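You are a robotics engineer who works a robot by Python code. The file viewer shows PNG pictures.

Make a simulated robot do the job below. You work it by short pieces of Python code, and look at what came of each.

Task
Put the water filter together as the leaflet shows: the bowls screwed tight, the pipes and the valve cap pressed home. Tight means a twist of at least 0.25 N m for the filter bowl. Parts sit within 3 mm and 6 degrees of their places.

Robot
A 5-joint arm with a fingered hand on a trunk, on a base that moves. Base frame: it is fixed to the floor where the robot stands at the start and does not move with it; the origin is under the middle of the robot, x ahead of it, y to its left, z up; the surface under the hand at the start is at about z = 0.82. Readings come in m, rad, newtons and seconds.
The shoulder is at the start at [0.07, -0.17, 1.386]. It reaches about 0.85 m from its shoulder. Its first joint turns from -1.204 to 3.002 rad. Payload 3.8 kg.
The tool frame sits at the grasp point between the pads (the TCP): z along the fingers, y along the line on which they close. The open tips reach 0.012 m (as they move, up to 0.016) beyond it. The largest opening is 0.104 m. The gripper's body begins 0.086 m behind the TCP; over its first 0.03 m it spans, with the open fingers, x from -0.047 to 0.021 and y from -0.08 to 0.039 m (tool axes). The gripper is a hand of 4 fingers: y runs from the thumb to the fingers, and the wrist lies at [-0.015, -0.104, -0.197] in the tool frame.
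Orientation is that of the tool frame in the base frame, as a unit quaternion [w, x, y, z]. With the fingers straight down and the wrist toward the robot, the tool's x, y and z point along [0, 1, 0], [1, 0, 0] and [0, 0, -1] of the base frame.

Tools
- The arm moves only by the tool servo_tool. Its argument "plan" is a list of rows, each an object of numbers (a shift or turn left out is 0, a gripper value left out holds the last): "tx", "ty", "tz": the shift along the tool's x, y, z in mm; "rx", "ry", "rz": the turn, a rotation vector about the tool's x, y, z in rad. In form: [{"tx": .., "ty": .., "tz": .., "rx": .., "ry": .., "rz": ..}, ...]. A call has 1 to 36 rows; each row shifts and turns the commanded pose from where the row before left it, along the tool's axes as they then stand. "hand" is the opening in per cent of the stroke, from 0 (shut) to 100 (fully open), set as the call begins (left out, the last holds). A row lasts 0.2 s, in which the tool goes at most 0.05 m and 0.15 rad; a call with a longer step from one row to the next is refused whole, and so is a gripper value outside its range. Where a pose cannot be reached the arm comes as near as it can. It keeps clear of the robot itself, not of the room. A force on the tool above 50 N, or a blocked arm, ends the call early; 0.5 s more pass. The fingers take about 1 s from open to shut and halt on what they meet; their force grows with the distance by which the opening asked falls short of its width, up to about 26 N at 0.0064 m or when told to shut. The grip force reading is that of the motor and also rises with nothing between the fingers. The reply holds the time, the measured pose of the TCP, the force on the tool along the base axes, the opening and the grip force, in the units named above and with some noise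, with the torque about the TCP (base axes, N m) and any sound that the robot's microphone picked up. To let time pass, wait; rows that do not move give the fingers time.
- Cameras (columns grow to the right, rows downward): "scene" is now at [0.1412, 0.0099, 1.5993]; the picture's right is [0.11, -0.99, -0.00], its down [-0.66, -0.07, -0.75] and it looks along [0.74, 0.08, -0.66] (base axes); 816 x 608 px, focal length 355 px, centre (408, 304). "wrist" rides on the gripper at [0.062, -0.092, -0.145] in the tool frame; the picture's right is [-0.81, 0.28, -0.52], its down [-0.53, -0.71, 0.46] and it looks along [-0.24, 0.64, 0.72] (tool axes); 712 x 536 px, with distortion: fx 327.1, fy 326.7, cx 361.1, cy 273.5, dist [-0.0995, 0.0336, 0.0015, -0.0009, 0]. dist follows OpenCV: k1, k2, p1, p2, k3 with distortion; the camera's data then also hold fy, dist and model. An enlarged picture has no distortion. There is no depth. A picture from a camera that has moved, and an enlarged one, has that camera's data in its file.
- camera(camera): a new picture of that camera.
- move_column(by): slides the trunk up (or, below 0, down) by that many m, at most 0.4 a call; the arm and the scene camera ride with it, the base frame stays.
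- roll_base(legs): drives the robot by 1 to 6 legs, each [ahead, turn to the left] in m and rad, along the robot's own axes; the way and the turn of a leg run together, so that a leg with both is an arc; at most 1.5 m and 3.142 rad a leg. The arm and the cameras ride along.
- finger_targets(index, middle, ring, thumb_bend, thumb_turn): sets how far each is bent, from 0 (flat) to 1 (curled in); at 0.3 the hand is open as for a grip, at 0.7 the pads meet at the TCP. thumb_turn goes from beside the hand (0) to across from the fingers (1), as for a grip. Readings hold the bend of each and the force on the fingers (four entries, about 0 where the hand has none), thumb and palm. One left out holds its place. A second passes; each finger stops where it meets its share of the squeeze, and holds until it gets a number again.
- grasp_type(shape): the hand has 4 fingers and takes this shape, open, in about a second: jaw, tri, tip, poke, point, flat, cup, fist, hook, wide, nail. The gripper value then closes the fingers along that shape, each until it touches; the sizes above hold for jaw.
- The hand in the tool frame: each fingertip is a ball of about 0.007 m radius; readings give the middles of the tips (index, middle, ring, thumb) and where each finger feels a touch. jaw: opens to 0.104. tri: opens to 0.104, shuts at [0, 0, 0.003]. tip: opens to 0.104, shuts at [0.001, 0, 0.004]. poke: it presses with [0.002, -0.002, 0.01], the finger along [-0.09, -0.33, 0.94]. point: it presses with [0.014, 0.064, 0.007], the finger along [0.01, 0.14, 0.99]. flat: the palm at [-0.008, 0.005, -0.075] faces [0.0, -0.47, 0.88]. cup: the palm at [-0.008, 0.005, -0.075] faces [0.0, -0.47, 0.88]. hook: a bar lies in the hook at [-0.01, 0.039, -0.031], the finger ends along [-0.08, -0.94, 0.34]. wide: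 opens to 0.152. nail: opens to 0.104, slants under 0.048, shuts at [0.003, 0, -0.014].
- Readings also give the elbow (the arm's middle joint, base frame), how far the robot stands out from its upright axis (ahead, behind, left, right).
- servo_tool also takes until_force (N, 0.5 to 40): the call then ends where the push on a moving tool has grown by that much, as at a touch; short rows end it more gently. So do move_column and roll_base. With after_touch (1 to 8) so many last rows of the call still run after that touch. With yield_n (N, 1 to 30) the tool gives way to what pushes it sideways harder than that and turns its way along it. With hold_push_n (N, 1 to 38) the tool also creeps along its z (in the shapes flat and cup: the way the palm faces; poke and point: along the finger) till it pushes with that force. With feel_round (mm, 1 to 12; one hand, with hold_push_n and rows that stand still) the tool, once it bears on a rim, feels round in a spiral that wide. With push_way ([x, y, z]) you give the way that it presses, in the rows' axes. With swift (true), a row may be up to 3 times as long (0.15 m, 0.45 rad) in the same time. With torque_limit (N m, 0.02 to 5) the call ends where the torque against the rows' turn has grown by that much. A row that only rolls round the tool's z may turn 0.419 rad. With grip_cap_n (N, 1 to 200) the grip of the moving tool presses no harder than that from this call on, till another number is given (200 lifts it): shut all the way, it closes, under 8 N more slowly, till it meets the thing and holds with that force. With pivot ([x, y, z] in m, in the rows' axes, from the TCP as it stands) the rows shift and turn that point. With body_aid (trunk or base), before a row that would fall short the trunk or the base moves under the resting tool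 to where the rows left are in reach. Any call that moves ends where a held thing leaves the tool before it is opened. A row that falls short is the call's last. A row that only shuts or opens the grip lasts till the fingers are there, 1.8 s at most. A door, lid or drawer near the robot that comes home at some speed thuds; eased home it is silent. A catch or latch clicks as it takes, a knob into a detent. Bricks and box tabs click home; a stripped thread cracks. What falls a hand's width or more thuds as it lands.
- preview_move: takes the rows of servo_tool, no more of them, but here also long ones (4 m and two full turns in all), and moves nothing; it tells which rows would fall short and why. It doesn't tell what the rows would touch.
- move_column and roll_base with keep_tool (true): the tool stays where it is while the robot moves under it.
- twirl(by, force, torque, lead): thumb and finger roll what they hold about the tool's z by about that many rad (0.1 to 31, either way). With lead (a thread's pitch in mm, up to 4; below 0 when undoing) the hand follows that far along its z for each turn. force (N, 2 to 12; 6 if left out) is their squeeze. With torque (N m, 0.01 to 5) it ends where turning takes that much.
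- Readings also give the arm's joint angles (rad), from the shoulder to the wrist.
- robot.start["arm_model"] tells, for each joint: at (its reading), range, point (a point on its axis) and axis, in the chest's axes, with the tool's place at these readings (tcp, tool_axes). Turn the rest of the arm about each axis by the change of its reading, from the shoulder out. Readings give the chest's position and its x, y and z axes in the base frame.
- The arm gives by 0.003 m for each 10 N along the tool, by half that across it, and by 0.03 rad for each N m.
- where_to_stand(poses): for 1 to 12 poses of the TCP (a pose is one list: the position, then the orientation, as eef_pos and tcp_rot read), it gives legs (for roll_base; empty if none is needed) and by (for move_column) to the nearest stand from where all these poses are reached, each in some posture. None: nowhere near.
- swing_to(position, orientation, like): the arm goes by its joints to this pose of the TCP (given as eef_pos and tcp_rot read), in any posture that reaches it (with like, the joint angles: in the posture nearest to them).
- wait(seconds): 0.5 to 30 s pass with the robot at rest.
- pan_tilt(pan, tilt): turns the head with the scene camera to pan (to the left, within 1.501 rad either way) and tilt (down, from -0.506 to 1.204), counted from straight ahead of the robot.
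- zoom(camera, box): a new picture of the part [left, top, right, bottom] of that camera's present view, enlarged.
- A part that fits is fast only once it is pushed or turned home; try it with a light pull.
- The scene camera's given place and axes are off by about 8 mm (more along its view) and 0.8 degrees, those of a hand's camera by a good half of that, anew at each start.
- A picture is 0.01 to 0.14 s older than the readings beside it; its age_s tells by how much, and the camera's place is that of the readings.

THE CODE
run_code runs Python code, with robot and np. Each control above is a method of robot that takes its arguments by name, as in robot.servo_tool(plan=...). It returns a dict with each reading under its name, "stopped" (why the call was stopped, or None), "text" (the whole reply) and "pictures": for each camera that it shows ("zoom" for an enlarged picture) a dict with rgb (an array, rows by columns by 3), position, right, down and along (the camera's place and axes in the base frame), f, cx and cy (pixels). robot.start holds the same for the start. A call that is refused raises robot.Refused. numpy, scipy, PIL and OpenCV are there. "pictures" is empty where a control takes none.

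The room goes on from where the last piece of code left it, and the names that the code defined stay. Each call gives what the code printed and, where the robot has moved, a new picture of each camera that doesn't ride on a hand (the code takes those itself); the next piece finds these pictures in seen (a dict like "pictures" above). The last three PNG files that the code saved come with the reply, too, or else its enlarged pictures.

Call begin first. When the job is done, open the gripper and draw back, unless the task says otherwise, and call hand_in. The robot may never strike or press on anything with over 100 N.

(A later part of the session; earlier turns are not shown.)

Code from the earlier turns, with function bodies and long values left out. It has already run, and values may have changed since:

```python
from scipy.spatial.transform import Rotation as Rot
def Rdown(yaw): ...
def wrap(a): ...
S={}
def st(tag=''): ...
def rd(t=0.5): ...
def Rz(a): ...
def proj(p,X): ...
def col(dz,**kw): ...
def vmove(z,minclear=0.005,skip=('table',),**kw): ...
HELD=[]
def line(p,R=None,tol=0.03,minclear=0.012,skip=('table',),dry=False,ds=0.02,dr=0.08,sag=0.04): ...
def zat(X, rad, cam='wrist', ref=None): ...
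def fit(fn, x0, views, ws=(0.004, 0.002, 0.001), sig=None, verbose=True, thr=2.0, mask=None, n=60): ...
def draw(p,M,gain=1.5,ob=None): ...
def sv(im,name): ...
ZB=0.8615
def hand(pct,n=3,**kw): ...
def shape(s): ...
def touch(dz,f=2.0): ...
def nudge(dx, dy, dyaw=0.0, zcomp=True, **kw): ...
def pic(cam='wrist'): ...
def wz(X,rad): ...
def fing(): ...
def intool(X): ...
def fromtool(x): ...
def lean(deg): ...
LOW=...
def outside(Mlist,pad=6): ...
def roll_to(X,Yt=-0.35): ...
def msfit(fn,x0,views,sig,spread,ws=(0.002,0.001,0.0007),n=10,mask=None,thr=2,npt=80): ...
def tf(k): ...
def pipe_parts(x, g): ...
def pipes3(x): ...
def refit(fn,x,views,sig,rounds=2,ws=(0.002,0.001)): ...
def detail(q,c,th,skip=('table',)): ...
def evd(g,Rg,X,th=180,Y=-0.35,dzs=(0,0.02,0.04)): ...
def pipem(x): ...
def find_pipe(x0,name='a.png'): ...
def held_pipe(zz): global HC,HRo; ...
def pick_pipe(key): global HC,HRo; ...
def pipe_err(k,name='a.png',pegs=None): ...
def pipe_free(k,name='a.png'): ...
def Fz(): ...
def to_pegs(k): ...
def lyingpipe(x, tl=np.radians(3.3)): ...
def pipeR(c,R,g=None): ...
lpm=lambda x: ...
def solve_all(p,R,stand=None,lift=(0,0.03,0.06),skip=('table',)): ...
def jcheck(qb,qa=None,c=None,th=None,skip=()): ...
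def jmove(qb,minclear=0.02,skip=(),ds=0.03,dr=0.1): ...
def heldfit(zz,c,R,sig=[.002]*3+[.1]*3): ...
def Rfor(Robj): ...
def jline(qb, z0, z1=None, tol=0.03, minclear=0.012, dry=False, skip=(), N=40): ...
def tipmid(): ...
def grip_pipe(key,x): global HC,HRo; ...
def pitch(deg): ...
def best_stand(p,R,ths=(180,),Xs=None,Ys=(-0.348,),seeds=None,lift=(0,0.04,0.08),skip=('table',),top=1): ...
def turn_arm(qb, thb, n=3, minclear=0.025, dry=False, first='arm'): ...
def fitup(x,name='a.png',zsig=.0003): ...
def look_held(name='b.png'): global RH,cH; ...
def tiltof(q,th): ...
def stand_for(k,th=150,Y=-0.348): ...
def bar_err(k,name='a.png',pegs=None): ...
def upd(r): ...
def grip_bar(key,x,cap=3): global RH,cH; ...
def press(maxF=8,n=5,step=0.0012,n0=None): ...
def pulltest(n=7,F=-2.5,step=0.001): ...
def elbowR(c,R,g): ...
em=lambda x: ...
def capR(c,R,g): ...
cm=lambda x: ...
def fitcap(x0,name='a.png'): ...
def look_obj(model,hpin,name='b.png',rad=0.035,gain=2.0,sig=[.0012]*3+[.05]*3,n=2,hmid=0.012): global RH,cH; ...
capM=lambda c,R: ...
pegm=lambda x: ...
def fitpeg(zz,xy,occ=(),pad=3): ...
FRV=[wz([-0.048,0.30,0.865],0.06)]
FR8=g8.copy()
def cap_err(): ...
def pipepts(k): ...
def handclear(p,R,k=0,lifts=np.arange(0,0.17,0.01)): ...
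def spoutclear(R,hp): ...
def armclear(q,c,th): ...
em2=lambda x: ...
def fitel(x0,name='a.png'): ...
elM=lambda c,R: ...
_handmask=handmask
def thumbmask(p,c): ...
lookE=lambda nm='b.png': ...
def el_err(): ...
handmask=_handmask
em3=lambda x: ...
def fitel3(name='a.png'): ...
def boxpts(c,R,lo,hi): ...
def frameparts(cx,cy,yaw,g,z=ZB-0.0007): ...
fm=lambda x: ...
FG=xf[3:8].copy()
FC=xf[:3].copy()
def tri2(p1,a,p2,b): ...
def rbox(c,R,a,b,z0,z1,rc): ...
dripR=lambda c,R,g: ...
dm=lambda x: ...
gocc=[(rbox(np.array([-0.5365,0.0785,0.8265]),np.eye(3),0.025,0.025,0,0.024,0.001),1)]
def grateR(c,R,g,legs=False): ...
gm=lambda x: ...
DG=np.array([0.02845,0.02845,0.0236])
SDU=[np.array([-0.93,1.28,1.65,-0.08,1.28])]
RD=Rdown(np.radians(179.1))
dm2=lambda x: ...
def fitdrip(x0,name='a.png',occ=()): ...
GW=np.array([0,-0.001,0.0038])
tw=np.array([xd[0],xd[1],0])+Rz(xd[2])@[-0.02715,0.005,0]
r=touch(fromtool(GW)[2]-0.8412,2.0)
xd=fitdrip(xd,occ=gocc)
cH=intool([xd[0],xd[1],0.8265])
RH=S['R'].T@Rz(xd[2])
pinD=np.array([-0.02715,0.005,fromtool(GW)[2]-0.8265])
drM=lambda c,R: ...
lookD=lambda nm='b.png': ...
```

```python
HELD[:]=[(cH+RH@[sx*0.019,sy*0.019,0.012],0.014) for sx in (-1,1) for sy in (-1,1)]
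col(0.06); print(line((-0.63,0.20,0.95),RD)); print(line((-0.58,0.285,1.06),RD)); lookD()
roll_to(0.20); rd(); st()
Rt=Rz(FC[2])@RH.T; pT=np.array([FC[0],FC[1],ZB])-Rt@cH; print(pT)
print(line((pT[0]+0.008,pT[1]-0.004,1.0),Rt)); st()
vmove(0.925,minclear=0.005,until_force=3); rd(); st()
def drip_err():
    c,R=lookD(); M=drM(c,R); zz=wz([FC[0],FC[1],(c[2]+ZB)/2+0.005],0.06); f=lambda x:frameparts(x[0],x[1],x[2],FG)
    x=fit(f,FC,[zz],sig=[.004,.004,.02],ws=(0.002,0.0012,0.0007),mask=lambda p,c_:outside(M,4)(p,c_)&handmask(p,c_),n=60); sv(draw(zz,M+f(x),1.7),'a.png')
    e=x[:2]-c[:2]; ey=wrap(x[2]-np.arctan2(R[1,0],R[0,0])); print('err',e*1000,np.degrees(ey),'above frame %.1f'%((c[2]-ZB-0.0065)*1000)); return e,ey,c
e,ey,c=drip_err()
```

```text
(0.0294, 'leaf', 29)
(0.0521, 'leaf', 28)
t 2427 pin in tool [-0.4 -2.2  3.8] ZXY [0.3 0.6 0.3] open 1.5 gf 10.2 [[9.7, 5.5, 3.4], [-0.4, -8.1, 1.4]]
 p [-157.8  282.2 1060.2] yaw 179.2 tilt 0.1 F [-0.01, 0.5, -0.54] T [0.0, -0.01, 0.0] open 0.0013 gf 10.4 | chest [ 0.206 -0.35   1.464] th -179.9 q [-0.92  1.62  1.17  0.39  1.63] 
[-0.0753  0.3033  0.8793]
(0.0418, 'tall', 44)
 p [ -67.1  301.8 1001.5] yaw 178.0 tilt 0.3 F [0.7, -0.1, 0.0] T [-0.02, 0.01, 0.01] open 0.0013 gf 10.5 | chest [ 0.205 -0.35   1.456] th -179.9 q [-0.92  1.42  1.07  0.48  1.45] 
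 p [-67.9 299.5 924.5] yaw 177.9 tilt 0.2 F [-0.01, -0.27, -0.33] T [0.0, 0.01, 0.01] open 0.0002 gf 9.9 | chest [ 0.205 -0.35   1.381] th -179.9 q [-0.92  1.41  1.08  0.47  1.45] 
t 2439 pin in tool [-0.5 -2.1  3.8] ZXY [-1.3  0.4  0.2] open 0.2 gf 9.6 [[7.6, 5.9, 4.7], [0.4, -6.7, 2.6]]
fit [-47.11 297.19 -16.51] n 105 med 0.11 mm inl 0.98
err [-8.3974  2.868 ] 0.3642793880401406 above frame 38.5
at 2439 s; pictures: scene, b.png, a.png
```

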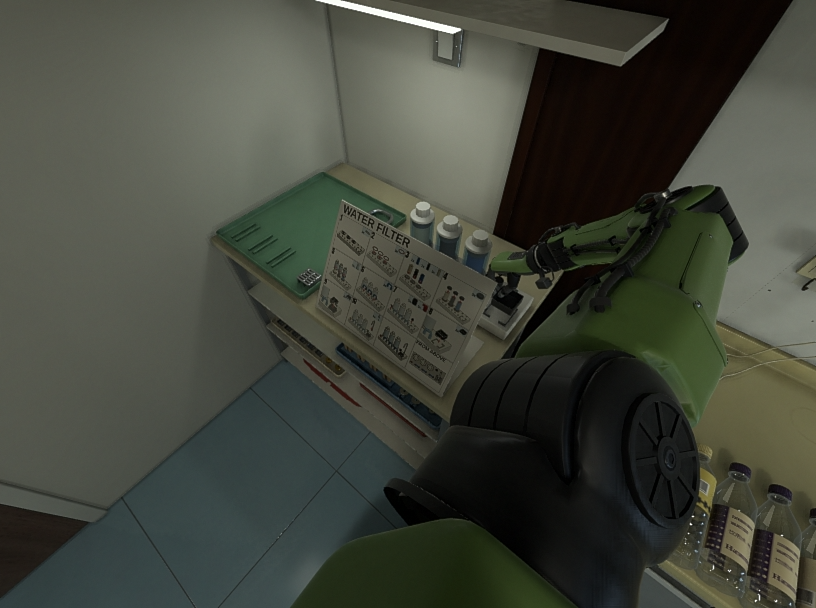

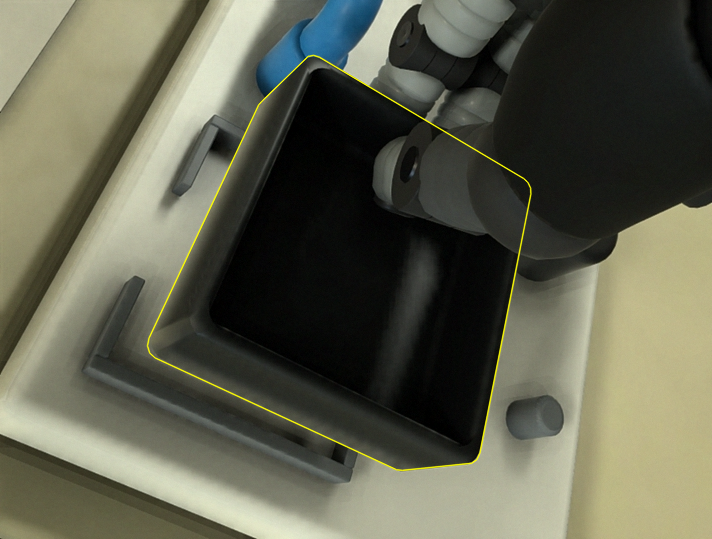

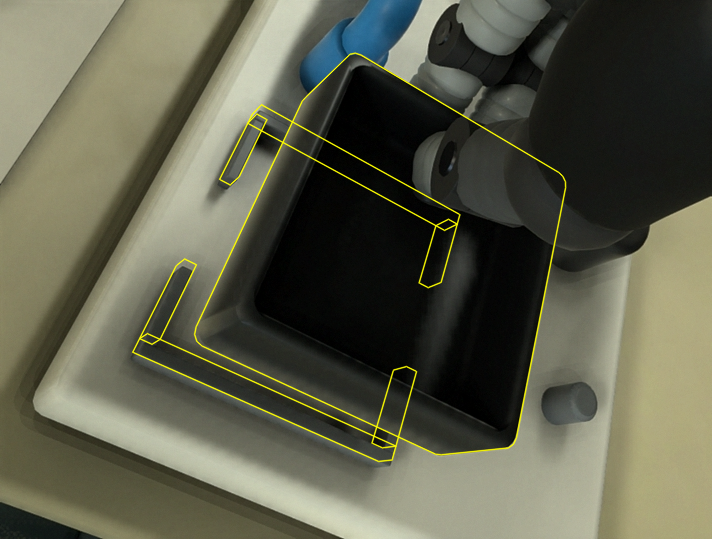

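```python
def nudge_about(e,ey,c):
    # turn about the object's centre c
    d=Rz(ey)[:2,:2]@(S['p'][:2]-c[:2])-(S['p'][:2]-c[:2]); nudge(*(e+d),dyaw=ey)
nudge_about(e,ey,c); r=touch(0.034,2.5); print(r['stopped']); st(); fing()
e,ey,c=drip_err()
if np.linalg.norm(e)>0.0005 or abs(ey)>0.008: nudge_about(e,ey,c); e,ey,c=drip_err()
```

```text
None
 p [-78.2 302.  890. ] yaw 178.3 tilt 0.6 F [-0.4, -0.2, 0.3] T [0.05, 0.0, -0.01] open 0.0004 gf 10.1 | chest [ 0.205 -0.351  1.337] th -179.9 q [-0.93  1.44  1.07  0.49  1.47] 
  touch [[0.0071, 0.001, 0.0044], [-0.0092, 0.0011, 0.0029], None, [0.0006, -0.0015, 0.0025]] ff [4.2, 4.4, 0.1, 0.1, 8.6, 0.0] tips [[7.6, 5.9, 4.7], [-8.7, 6.3, 3.3], [-25.4, -4.0, -65.7], [0.4, -6.7, 2.6]]
t 2444 pin in tool [-0.5 -2.1  3.9] ZXY [-1.1  0.4  0.7] open 0.4 gf 9.8 [[7.6, 5.9, 4.7], [0.4, -6.7, 2.6]]
fit [-45.44 298.25 -16.39] n 38 med 0.05 mm inl 0.92
err [3.7449 1.2708] 0.19309918216520358 above frame 3.9
t 2446 pin in tool [-0.4 -2.2  3.9] ZXY [-0.5  0.8  1.6] open 0.4 gf 9.6 [[7.6, 5.9, 4.7], [0.4, -6.7, 2.6]]
fit [-46.34 298.51 -16.9 ] n 51 med 0.05 mm inl 1.00
err [-3.4059  1.074 ] -0.5355546458401458 above frame 2.1
at 2446 s; pictures: scene, b.png, a.png
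```

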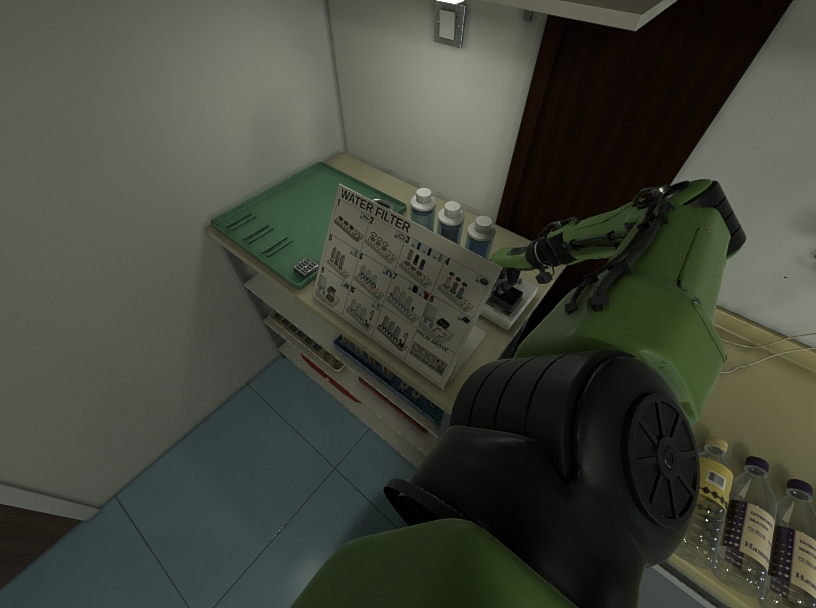

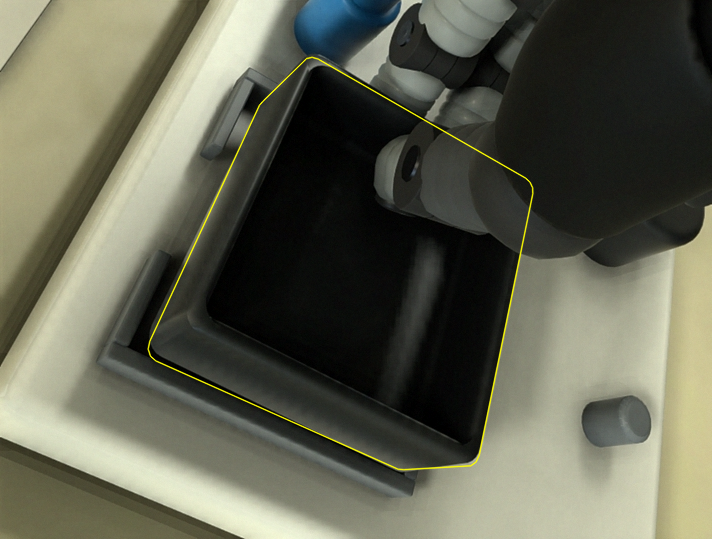

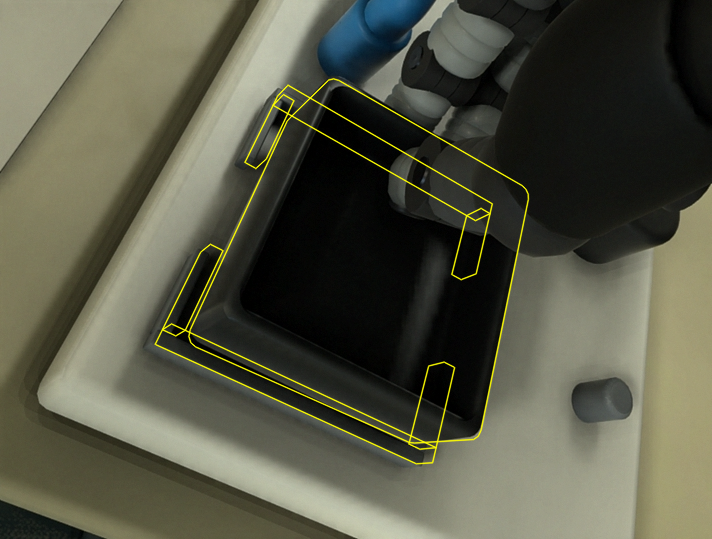

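```python
f=lambda x:frameparts(x[0],x[1],x[2],FG)
x=fit(f,FC,[FRV[0]],sig=[.004,.004,.02],ws=(0.002,0.0012,0.0007),n=60); g=fit(pegm,FR8,[FRV[0]],sig=[.005,.005],ws=(0.003,0.001,0.0007),thr=1); DF8=x[:2]-g; print(DF8)
x=fit(f,FC,[FRV[1]],sig=[.004,.004,.02],ws=(0.002,0.0012,0.0007),n=60); g=fit(pegm,FR8,[FRV[1]],sig=[.005,.005],ws=(0.003,0.001,0.0007),thr=1); print(x[:2]-g); DF8=(DF8+x[:2]-g)/2
col(0.003); rd(); st()
def drip_err2():
    global handmask
    rd(); zz=wz([FC[0],FC[1]+0.02,ZB+0.012],0.06); g=fitpeg(zz,FR8); xc_=g+DF8; MF=frameparts(*xc_,FC[2],FG)
    handmask=lambda p,c_:_handmask(p,c_)&outside(MF,5)(p,c_)
    c,R=lookD(); handmask=_handmask; M=drM(c,R); sv(draw(zz,M+MF+pegm(g),1.7),'a.png')
    e=xc_-c[:2]; ey=wrap(FC[2]-np.arctan2(R[1,0],R[0,0])); print('err',e*1000,np.degrees(ey),'above frame %.1f'%((c[2]-ZB-0.0065)*1000)); return e,ey,c
e,ey,c=drip_err2()
```

```text
fit [-46.63 297.46 -20.65] n 172 med 0.21 mm inl 0.95
fit [-45.44 378.53] n 50 med 0.08 mm inl 0.98
[-0.0012 -0.0811]
fit [-46.63 297.68 -15.12] n 63 med 0.15 mm inl 0.97
fit [-45.26 377.93] n 58 med 0.05 mm inl 0.98
[-0.0014 -0.0802]
 p [-72.8 303.6 891. ] yaw 178.4 tilt 0.7 F [-0.05, 0.08, -0.17] T [0.0, 0.02, 0.0] open 0.0004 gf 9.9 | chest [ 0.206 -0.352  1.34 ] th -179.9 q [-0.93  1.44  1.06  0.5   1.47] 
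fit [-43.38 377.5 ] n 47 med 0.07 mm inl 1.00
t 2448 pin in tool [-0.4 -2.2  3.9] ZXY [-0.2  0.7  1.9] open 0.4 gf 9.9 [[7.6, 5.9, 4.7], [0.4, -6.7, 2.6]]
err [-0.733  -2.0942] -0.6728151977040883 above frame 4.0
at 2448 s; pictures: scene, b.png, a.png
```

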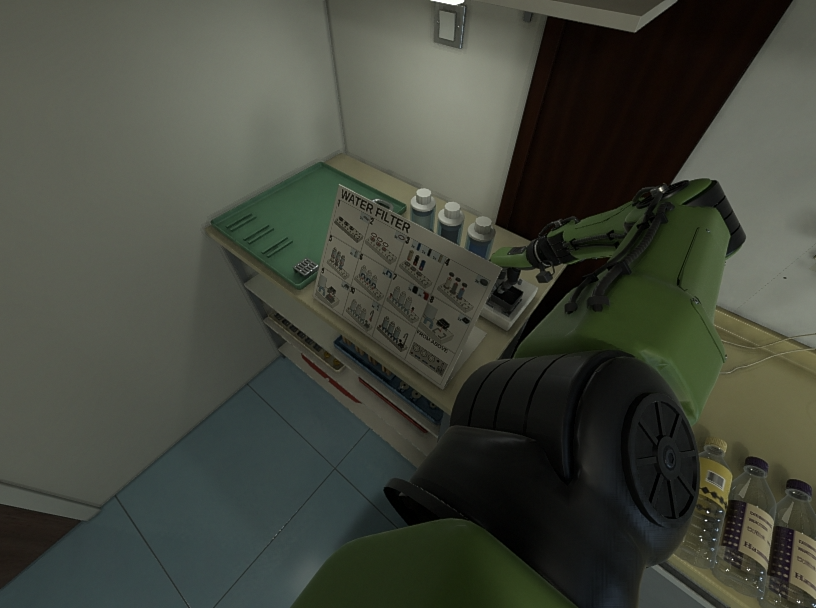

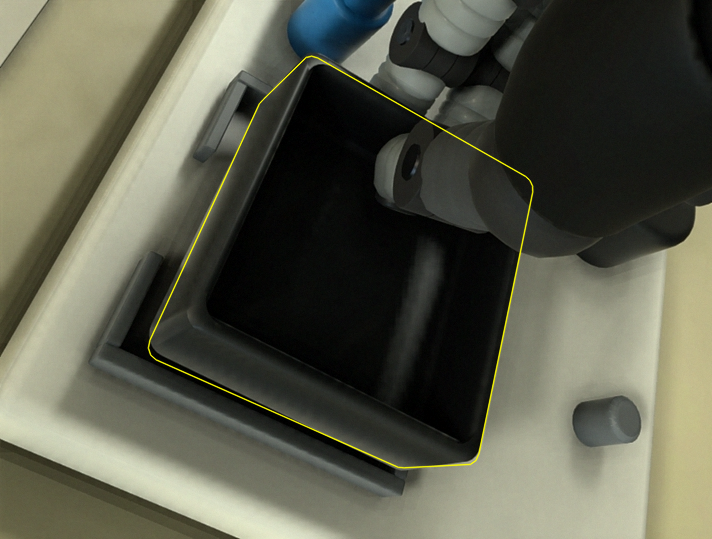

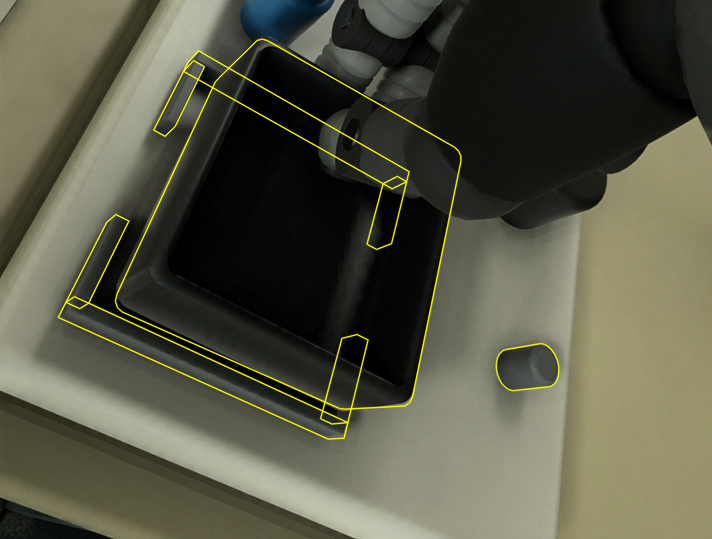

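```python
nudge_about(e,ey*0.7,c); e,ey,c=drip_err2()
if np.linalg.norm(e)>0.0007: nudge(*(e*0.8)); e,ey,c=drip_err2()
if np.linalg.norm(e)<0.001:
    r=touch(c[2]-ZB+0.002,2.5); print(r['stopped']); rd(); st(); fing(); e,ey,c=drip_err2(); print('underside above base',(c[2]-ZB)*1000)
```

```text
fit [-43.76 378.21] n 49 med 0.07 mm inl 1.00
t 2450 pin in tool [-0.4 -2.1  3.9] ZXY [1.3 1.4 1.5] open 0.2 gf 9.5 [[9.1, 6.3, 3.5], [0.4, -6.7, 2.6]]
err [-0.2698 -1.1857] -2.2224299219596504 above frame 4.8
fit [-42.99 377.51] n 50 med 0.05 mm inl 1.00
t 2452 pin in tool [-0.4 -2.1  3.9] ZXY [0.2 1.6 1.9] open 0.1 gf 10.0 [[9.1, 6.3, 3.5], [1.4, -6.8, 3.2]]
err [-0.1409  0.6455] -1.1510194338641342 above frame 5.4
the force on the tool changed by as much as was asked; the commanded pose is now the measured one
 p [-73.  301.9 882. ] yaw 178.3 tilt 0.5 F [0.71, -0.17, 1.04] T [0.01, 0.04, -0.01] open 0.0002 gf 10.7 | chest [ 0.205 -0.351  1.332] th -179.9 q [-0.93  1.44  1.07  0.49  1.46] 
  touch [[0.0087, 0.0011, 0.0035], [-0.0088, 0.0006, 0.0024], None, [0.0013, -0.0025, 0.0029]] ff [5.0, 3.5, 0.1, 0.0, 8.7, 0.0] tips [[9.1, 6.3, 3.5], [-8.7, 7.4, 4.1], [-25.4, -4.0, -65.7], [1.4, -6.8, 3.2]]
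fit [-42.91 377.05] n 36 med 0.05 mm inl 1.00
t 2455 pin in tool [-0.4 -2.1  3.9] ZXY [1.7 1.9 0.7] open 1.2 gf 10.3 [[9.6, 4.9, 3.3], [-0.4, -7.2, 2.4]]
err [-0.3444 -1.9775] -2.627376202378893 above frame -4.3
underside above base 2.235337825322703
at 2455 s; pictures: scene, b.png, a.png
```

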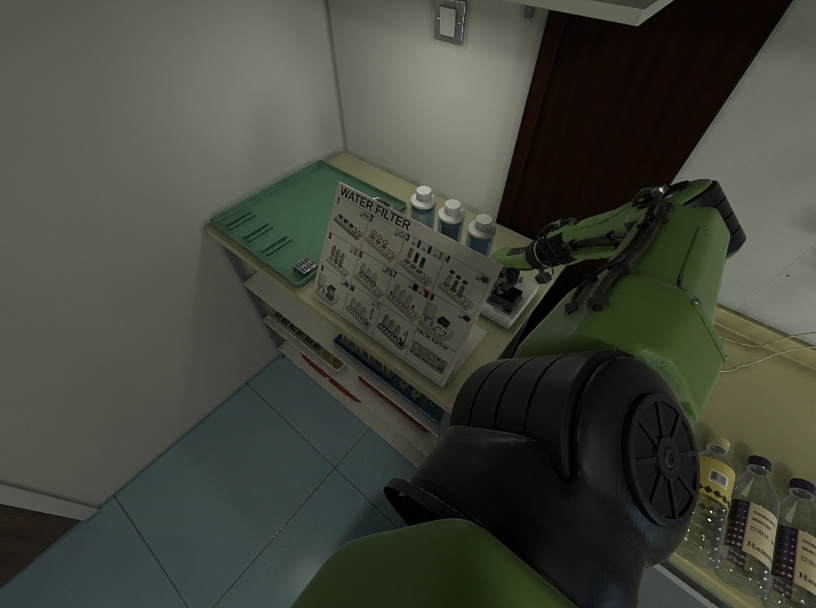

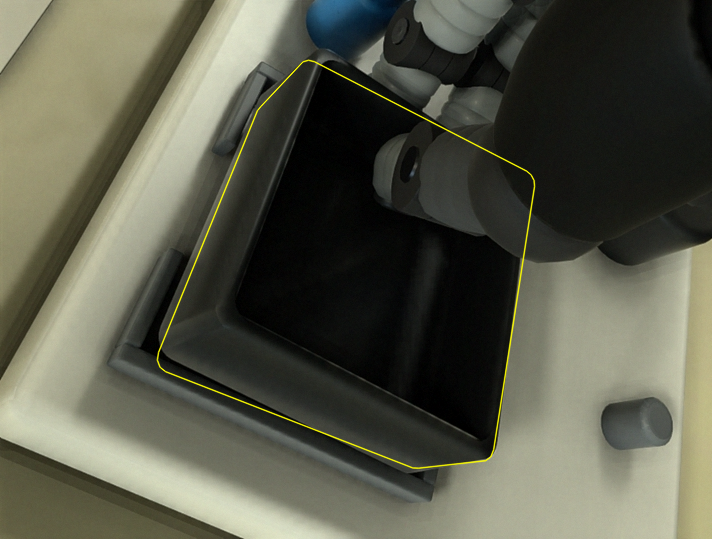

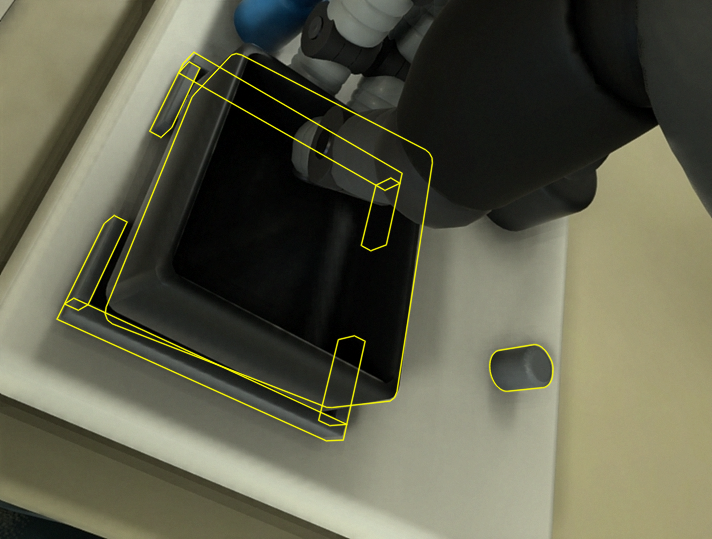

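```python
sc=pic('scene'); zs=zat([FC[0],FC[1],0.875],0.06,'scene',sc); sv(np.clip(zs['rgb']*2.0,0,255).astype(np.uint8),'c.png')
zz=wz([FC[0],FC[1],0.875],0.048); sv(np.clip(zz['rgb']*2.6,0,255).astype(np.uint8),'b.png')
g=fitpeg(wz([FC[0],FC[1]+0.02,ZB+0.012],0.06),FR8); xc_=g+DF8; MF=frameparts(*xc_,FC[2],FG)
def dripfull(c,R):
    return dripR(c,R,DG)+[(rbox(c,R,0.0258,0.0258,0.0235,0.0236,0.0015),1)]
f6=lambda x:dripfull(x[:3],Rot.from_euler('ZXY',x[3:]).as_matrix())
x6=msfit(f6,[*xc_,ZB+0.002,FC[2],0,0],[zz],sig=[.003,.003,.003,.05,.15,.15],spread=np.array([.001,.001,.001,.02,.06,.04]),ws=(0.002,0.001,0.0007),n=20,mask=handmask,thr=1,npt=140)
print((x6[:2]-xc_)*1000,(x6[2]-ZB)*1000,np.degrees(x6[3:])); sv(draw(zz,f6(x6)+MF,2.6),'a.png')
```

```text
fit [-42.84 377.11] n 36 med 0.06 mm inl 1.00
msfit [-44.99 295.08 863.93 -11.18 -88.06 -35.97] score 8.1
[-0.8641 -1.3721] 2.429591588631763 [-0.6403 -5.0457 -2.0612]
at 2455 s; pictures: c.png, b.png, a.png
```

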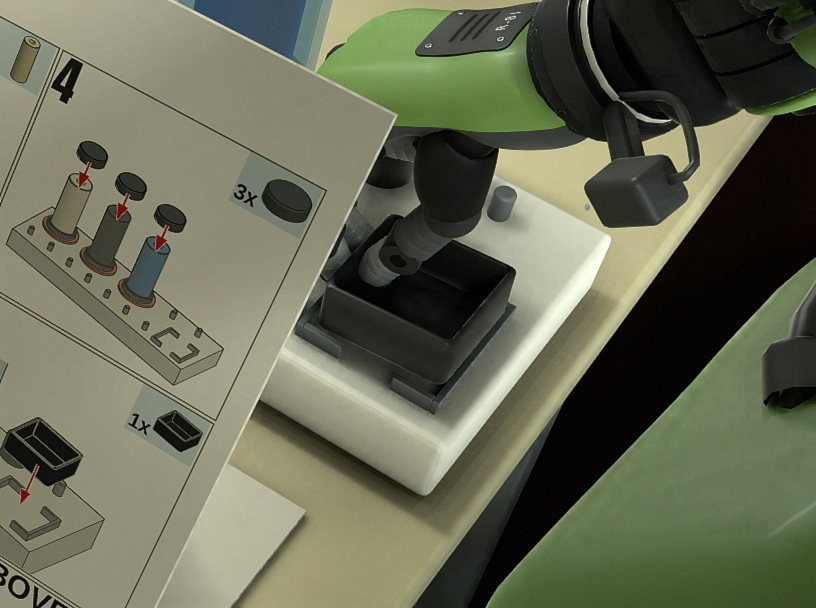

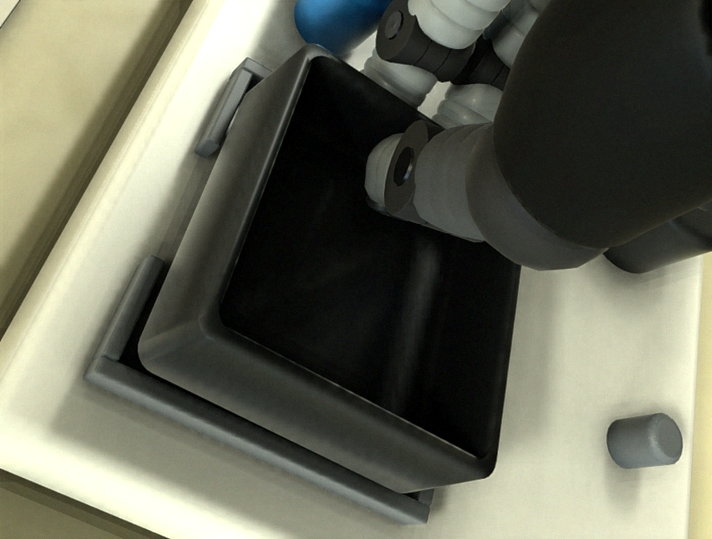

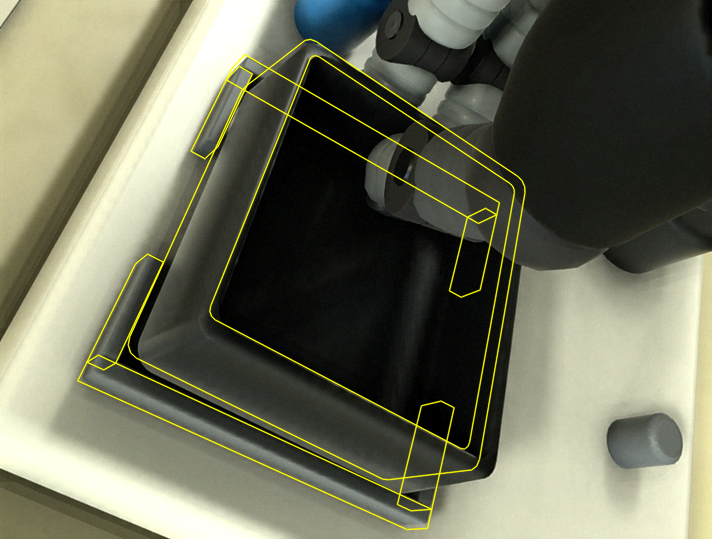

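```python
from scipy.optimize import least_squares
o=0.0277;i_=0.0254;H_=0.0234
obs=[([-o,-o,H_],(311,44)),([o,o,H_],(492,475)),([o,-o,0.0004],(140,360)),([i_,-i_,H_],(222,325)),([o,o,0.0004],(405,492)),([i_,i_,H_],(484,458)),([-i_,-i_,H_],(316,57))]
def rr(x):
    R=Rot.from_euler('ZXY',x[3:]).as_matrix(); return (proj(zz,np.array([a for a,b in obs])@R.T+x[:3])-np.array([b for a,b in obs])).ravel()
s_=least_squares(rr,[*xc_,ZB,0,0,0],x_scale=[.001]*3+[.02]*3); x6=s_.x; print((x6[:2]-xc_)*1000,(x6[2]-ZB)*1000,np.degrees(x6[3:]),np.round(s_.fun,1))
R=Rot.from_euler('ZXY',x6[3:]).as_matrix()
for sx in (-1,1):
    for sy in (-1,1): print(sx,sy,np.round((x6[:3]+R@[sx*0.02845,sy*0.02845,0]-[*xc_,ZB-0.0007])*1000,1))
sv(draw(zz,f6(x6)+MF,2.6),'a.png')
```

```text
[ 1.3844 -0.5234] 5.61692331406749 [ 0.0186 -5.1938 -3.8776] [ 0.3 -0.8 -0.1  1.6 -2.8  2.4  0.3 -1.6  1.2 -1.9 -0.6 -1.7  2.   2.1]
-1 -1 [-27. -29.   7.]
-1 1 [-27.   27.6   1.8]
1 -1 [ 29.8 -28.7  10.8]
1 1 [29.8 28.   5.7]
at 2455 s; pictures: a.png
```

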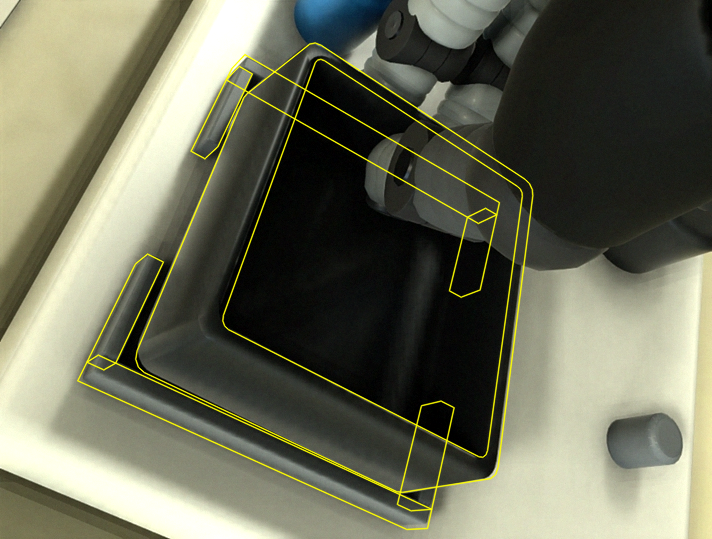

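```python
col(0.0008); nudge(-0.0004,0.0016); rd(); st()
r=touch(0.0025,1.5); print(r['stopped']); rd(); st(); fing()
zz=wz([FC[0],FC[1],0.875],0.048); sv(np.clip(zz['rgb']*2.6,0,255).astype(np.uint8),'a.png')
hand(9,6); rd(); st(); fing(); HELD[:]=[]
zz=wz([FC[0],FC[1],0.875],0.048); sv(np.clip(zz['rgb']*2.6,0,255).astype(np.uint8),'b.png')
sc=pic('scene'); zs=zat([FC[0],FC[1],0.875],0.06,'scene',sc); sv(np.clip(zs['rgb']*2.0,0,255).astype(np.uint8),'c.png')
```

```text
p [-72.5 304.2 884.2] yaw 178.1 tilt 0.4 F [-0.51, 0.47, 0.27] T [0.03, -0.05, 0.01] open 0.0004 gf 10.4 | chest [ 0.205 -0.351  1.332] th -179.9 q [-0.92  1.44  1.06  0.49  1.46] 
the force on the tool changed by as much as was asked; the commanded pose is now the measured one
 p [-73.9 303.7 881.8] yaw 178.5 tilt 0.6 F [-0.16, 0.82, 0.27] T [0.0, 0.0, 0.01] open 0.0 gf 9.9 | chest [ 0.205 -0.351  1.329] th -179.9 q [-0.93  1.44  1.06  0.5   1.47] 
  touch [[0.0088, 0.0001, 0.0033], [-0.008, 0.0015, 0.0033], None, [0.0011, -0.0025, 0.0037]] ff [4.6, 3.8, 0.0, 0.0, 8.4, 0.1] tips [[9.0, 4.5, 3.6], [-7.8, 6.1, 4.0], [-25.4, -4.0, -65.7], [0.7, -7.2, 2.9]]
 p [-74.  303.8 881.8] yaw 178.5 tilt 0.6 F [0.38, 0.29, -0.49] T [0.02, 0.02, 0.03] open 0.0096 gf 0.0 | chest [ 0.205 -0.351  1.329] th -179.9 q [-0.93  1.44  1.06  0.5   1.47] 
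  touch None ff [0.0, 0.0, 0.0, 0.0, 0.0, 0.1] tips [[9.1, 12.0, 4.2], [-7.3, 12.5, 4.2], [-25.3, -7.1, -55.3], [-0.7, -12.6, 2.2]]
at 2461 s; pictures: scene, a.png, b.png, c.png
```

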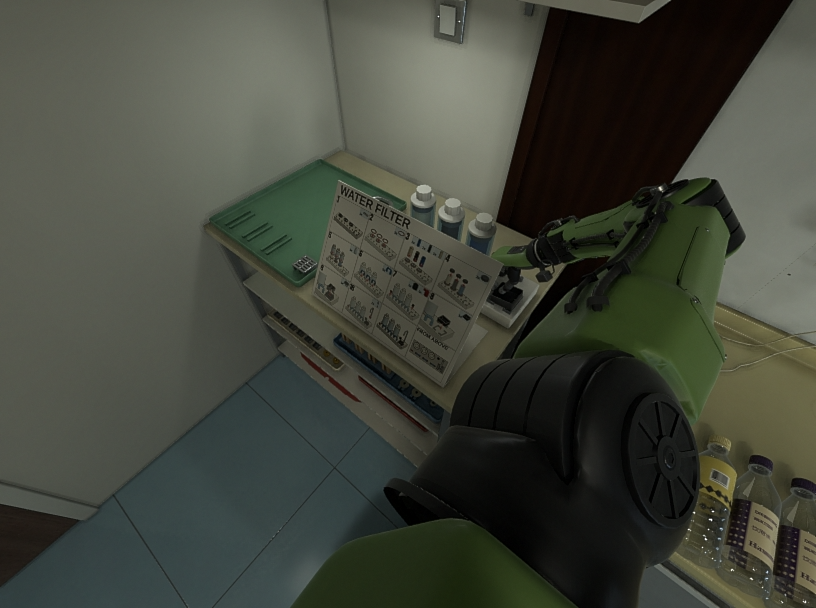

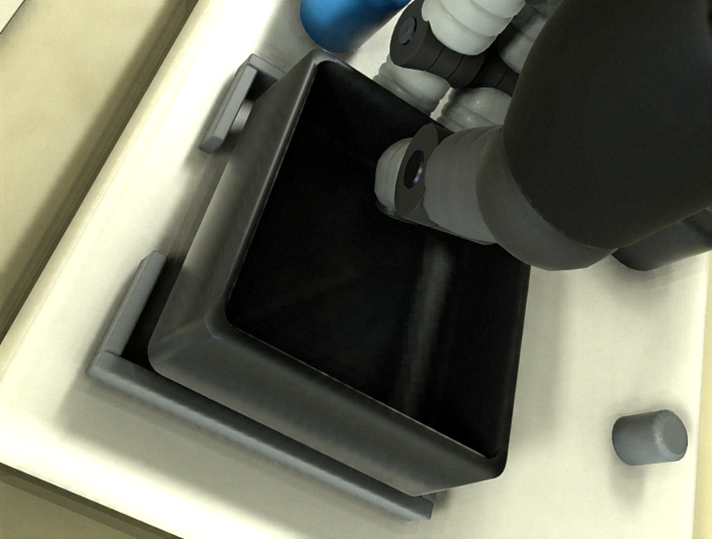

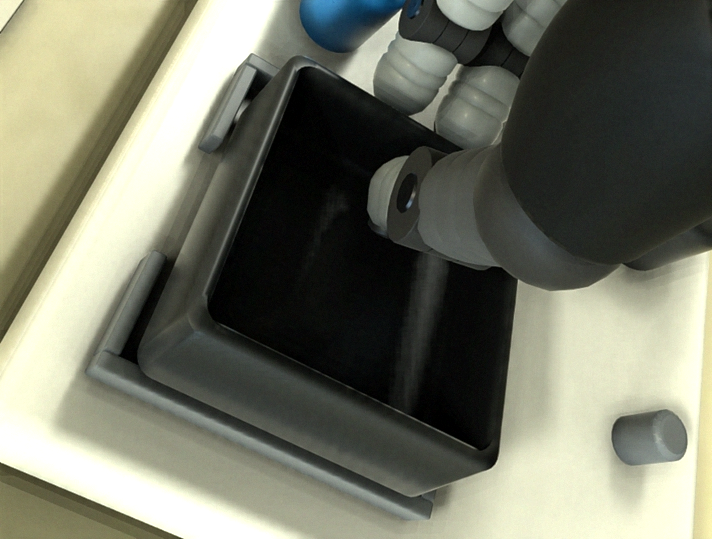

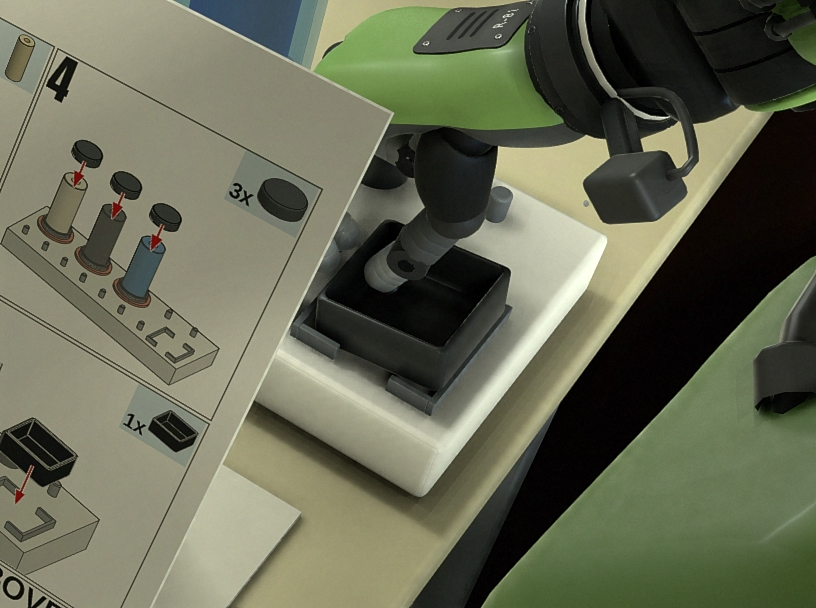

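```python
g=fitpeg(wz([FC[0],FC[1]+0.02,ZB+0.012],0.06),FR8); xc_=g+DF8; MF=frameparts(*xc_,FC[2],FG)
obs=[([-o,-o,H_],(296,57)),([o,o,H_],(494,467)),([o,-o,0.0004],(138,362)),([i_,-i_,H_],(209,314)),([o,o,0.0004],(412,497)),([i_,i_,H_],(486,449)),([-i_,-i_,H_],(303,69))]
s_=least_squares(rr,[*xc_,ZB,0,0,0],x_scale=[.001]*3+[.02]*3); x6=s_.x; print((x6[:2]-xc_)*1000,(x6[2]-ZB)*1000,np.degrees(x6[3:]),np.round(s_.fun,1))
R=Rot.from_euler('ZXY',x6[3:]).as_matrix()
for sx in (-1,1):
    for sy in (-1,1): print(sx,sy,np.round((x6[:3]+R@[sx*0.02845,sy*0.02845,0]-[*xc_,ZB-0.0007])*1000,1))
sv(draw(zz,f6(x6)+MF,2.6),'a.png')
print('left wall in tool',intool(x6[:3]+R@[-0.02715,0.005,0.016])*1000)
```

```text
fit [-44.04 377.64] n 36 med 0.03 mm inl 1.00
[3.0755 0.624 ] 2.327173564352081 [-0.7569 -0.1675 -8.358 ] [ 1.9 -1.8 -1.3  0.3 -2.5  4.6  1.1 -1.6  2.7 -0.5 -2.9 -1.8  1.7  0.7]
-1 -1 [-25.4 -27.5  -1. ]
-1 1 [-24.7  29.4  -1.2]
1 -1 [ 30.8 -28.2   7.2]
1 1 [31.6 28.7  7.1]
left wall in tool [ 0.6776 -2.5889  6.1181]
at 2461 s; pictures: a.png
```

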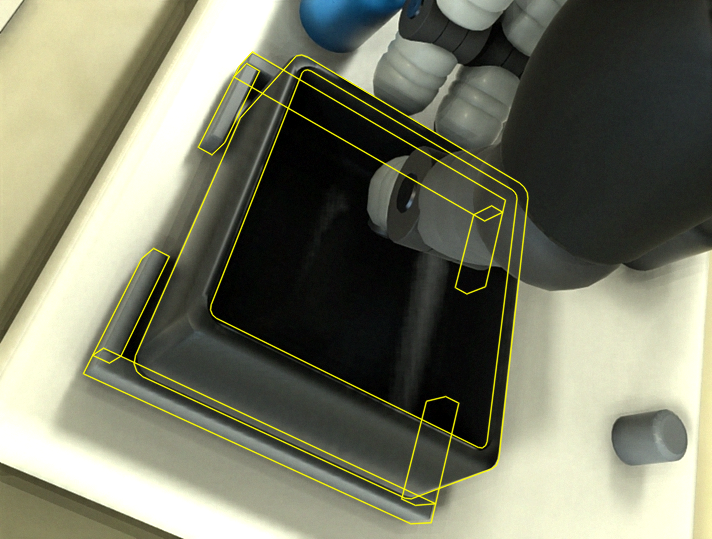

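```python
hand(4.5,6); rd(); st(); fing()
def shot(n):
    zz=wz([FC[0],FC[1],0.875],0.048); sv(np.clip(zz['rgb']*2.4,0,255).astype(np.uint8),n); return zz
shot('a.png')
nudge(-0.0015,-0.0003); rd(); st(); fing(); shot('b.png')
nudge(-0.0015,0); rd(); st(); fing(); zz=shot('c.png')
```

```text
p [-74.2 303.9 882.1] yaw 178.5 tilt 0.5 F [-0.11, 0.25, 0.77] T [-0.01, -0.02, 0.0] open 0.0028 gf 1.1 | chest [ 0.205 -0.351  1.329] th -179.9 q [-0.93  1.44  1.06  0.5   1.47] 
  touch [[0.0096, 0.0015, 0.0032], None, None, [-0.0002, -0.0008, 0.0035]] ff [0.4, 0.1, 0.0, 0.1, 0.5, 0.0] tips [[9.5, 8.0, 2.3], [-8.3, 7.1, 2.9], [-24.6, -6.7, -60.6], [-0.4, -8.6, 3.8]]
   >> stopped in row 2 : the held thing left the tool; the commanded pose is now the measured one
 p [-73.3 303.3 881.3] yaw 178.3 tilt 0.5 F [-0.13, 0.18, -0.16] T [0.01, 0.01, -0.03] open 0.0056 gf 0.0 | chest [ 0.205 -0.351  1.329] th -179.9 q [-0.93  1.44  1.06  0.5   1.47] 
  touch None ff [0.0, 0.1, 0.0, 0.1, 0.1, 0.0] tips [[9.8, 8.9, 3.9], [-8.8, 9.5, 3.7], [-24.7, -7.2, -55.2], [-0.6, -10.3, 3.1]]
 p [-75.5 303.8 880.7] yaw 178.3 tilt 0.5 F [-0.37, -0.08, 0.27] T [0.02, -0.03, 0.02] open 0.0056 gf 0.1 | chest [ 0.205 -0.35   1.328] th -179.9 q [-0.93  1.44  1.06  0.5   1.47] 
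  touch None ff [0.1, 0.0, 0.0, 0.1, 0.0, 0.1] tips [[9.8, 8.9, 3.9], [-8.8, 9.5, 3.7], [-24.7, -7.2, -55.2], [-0.6, -10.3, 3.1]]
at 2467 s; pictures: scene, a.png, b.png, c.png
```

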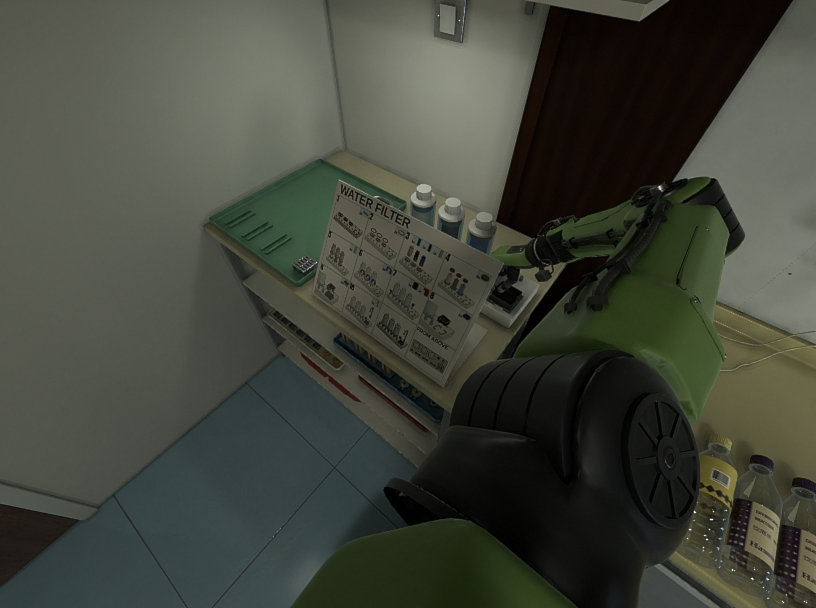

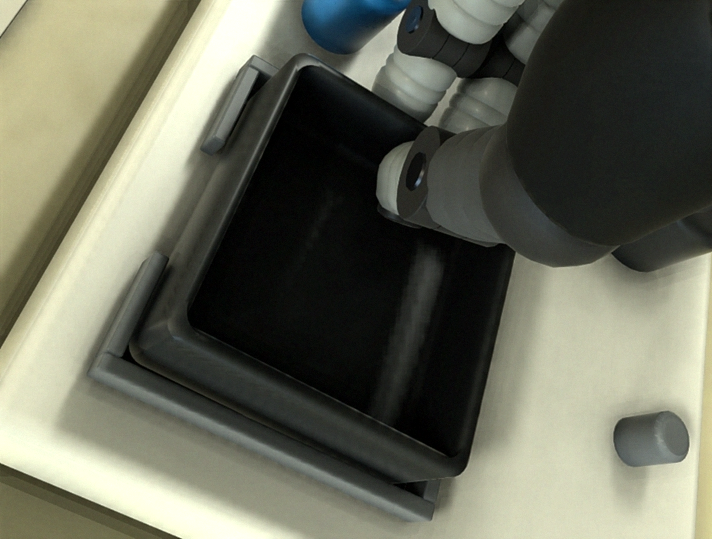

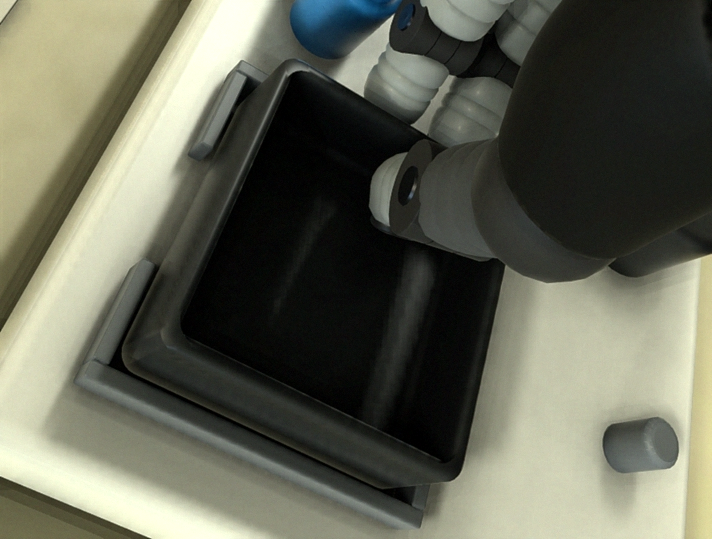

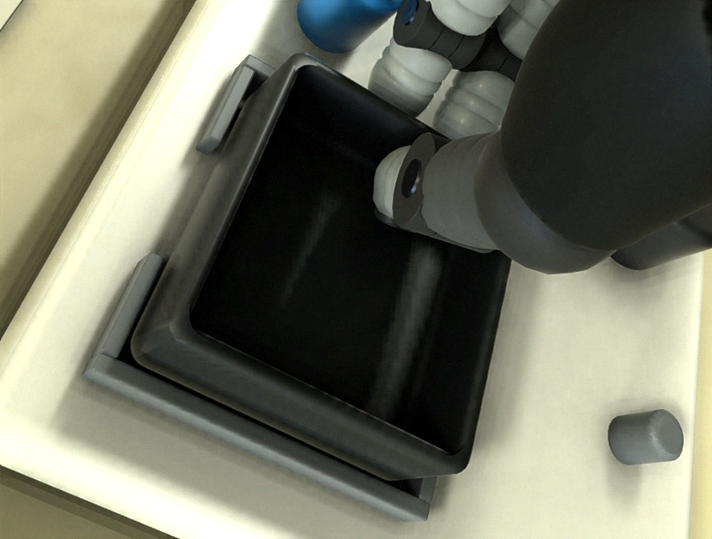

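```python
nudge(0.0015,0); hand(10,5); r=col(0.045,until_force=2); print(r['stopped']); rd(); st()
zz=wz([FC[0],FC[1],0.875],0.05); g=fitpeg(wz([FC[0],FC[1]+0.04,ZB+0.012],0.06),FR8); xc_=g+DF8; MF=frameparts(*xc_,FC[2],FG)
Mn=dripfull(np.array([*xc_,ZB-0.0007]),Rz(FC[2])); sv(draw(zz,Mn+MF,2.4),'a.png'); sv(np.clip(zz['rgb']*2.4,0,255).astype(np.uint8),'b.png')
sc=pic('scene'); zs=zat([FC[0],FC[1],0.875],0.06,'scene',sc); sv(np.clip(zs['rgb']*2.0,0,255).astype(np.uint8),'c.png')
```

```text
None
 p [-73.4 303.9 925. ] yaw 178.3 tilt 0.5 F [0.2, 0.58, 0.16] T [0.01, 0.02, 0.0] open 0.0114 gf 0.0 | chest [ 0.206 -0.351  1.374] th -179.9 q [-0.93  1.44  1.06  0.5   1.47] 
fit [-43.15 377.67] n 60 med 0.06 mm inl 1.00
at 2474 s; pictures: scene, a.png, b.png, c.png
```

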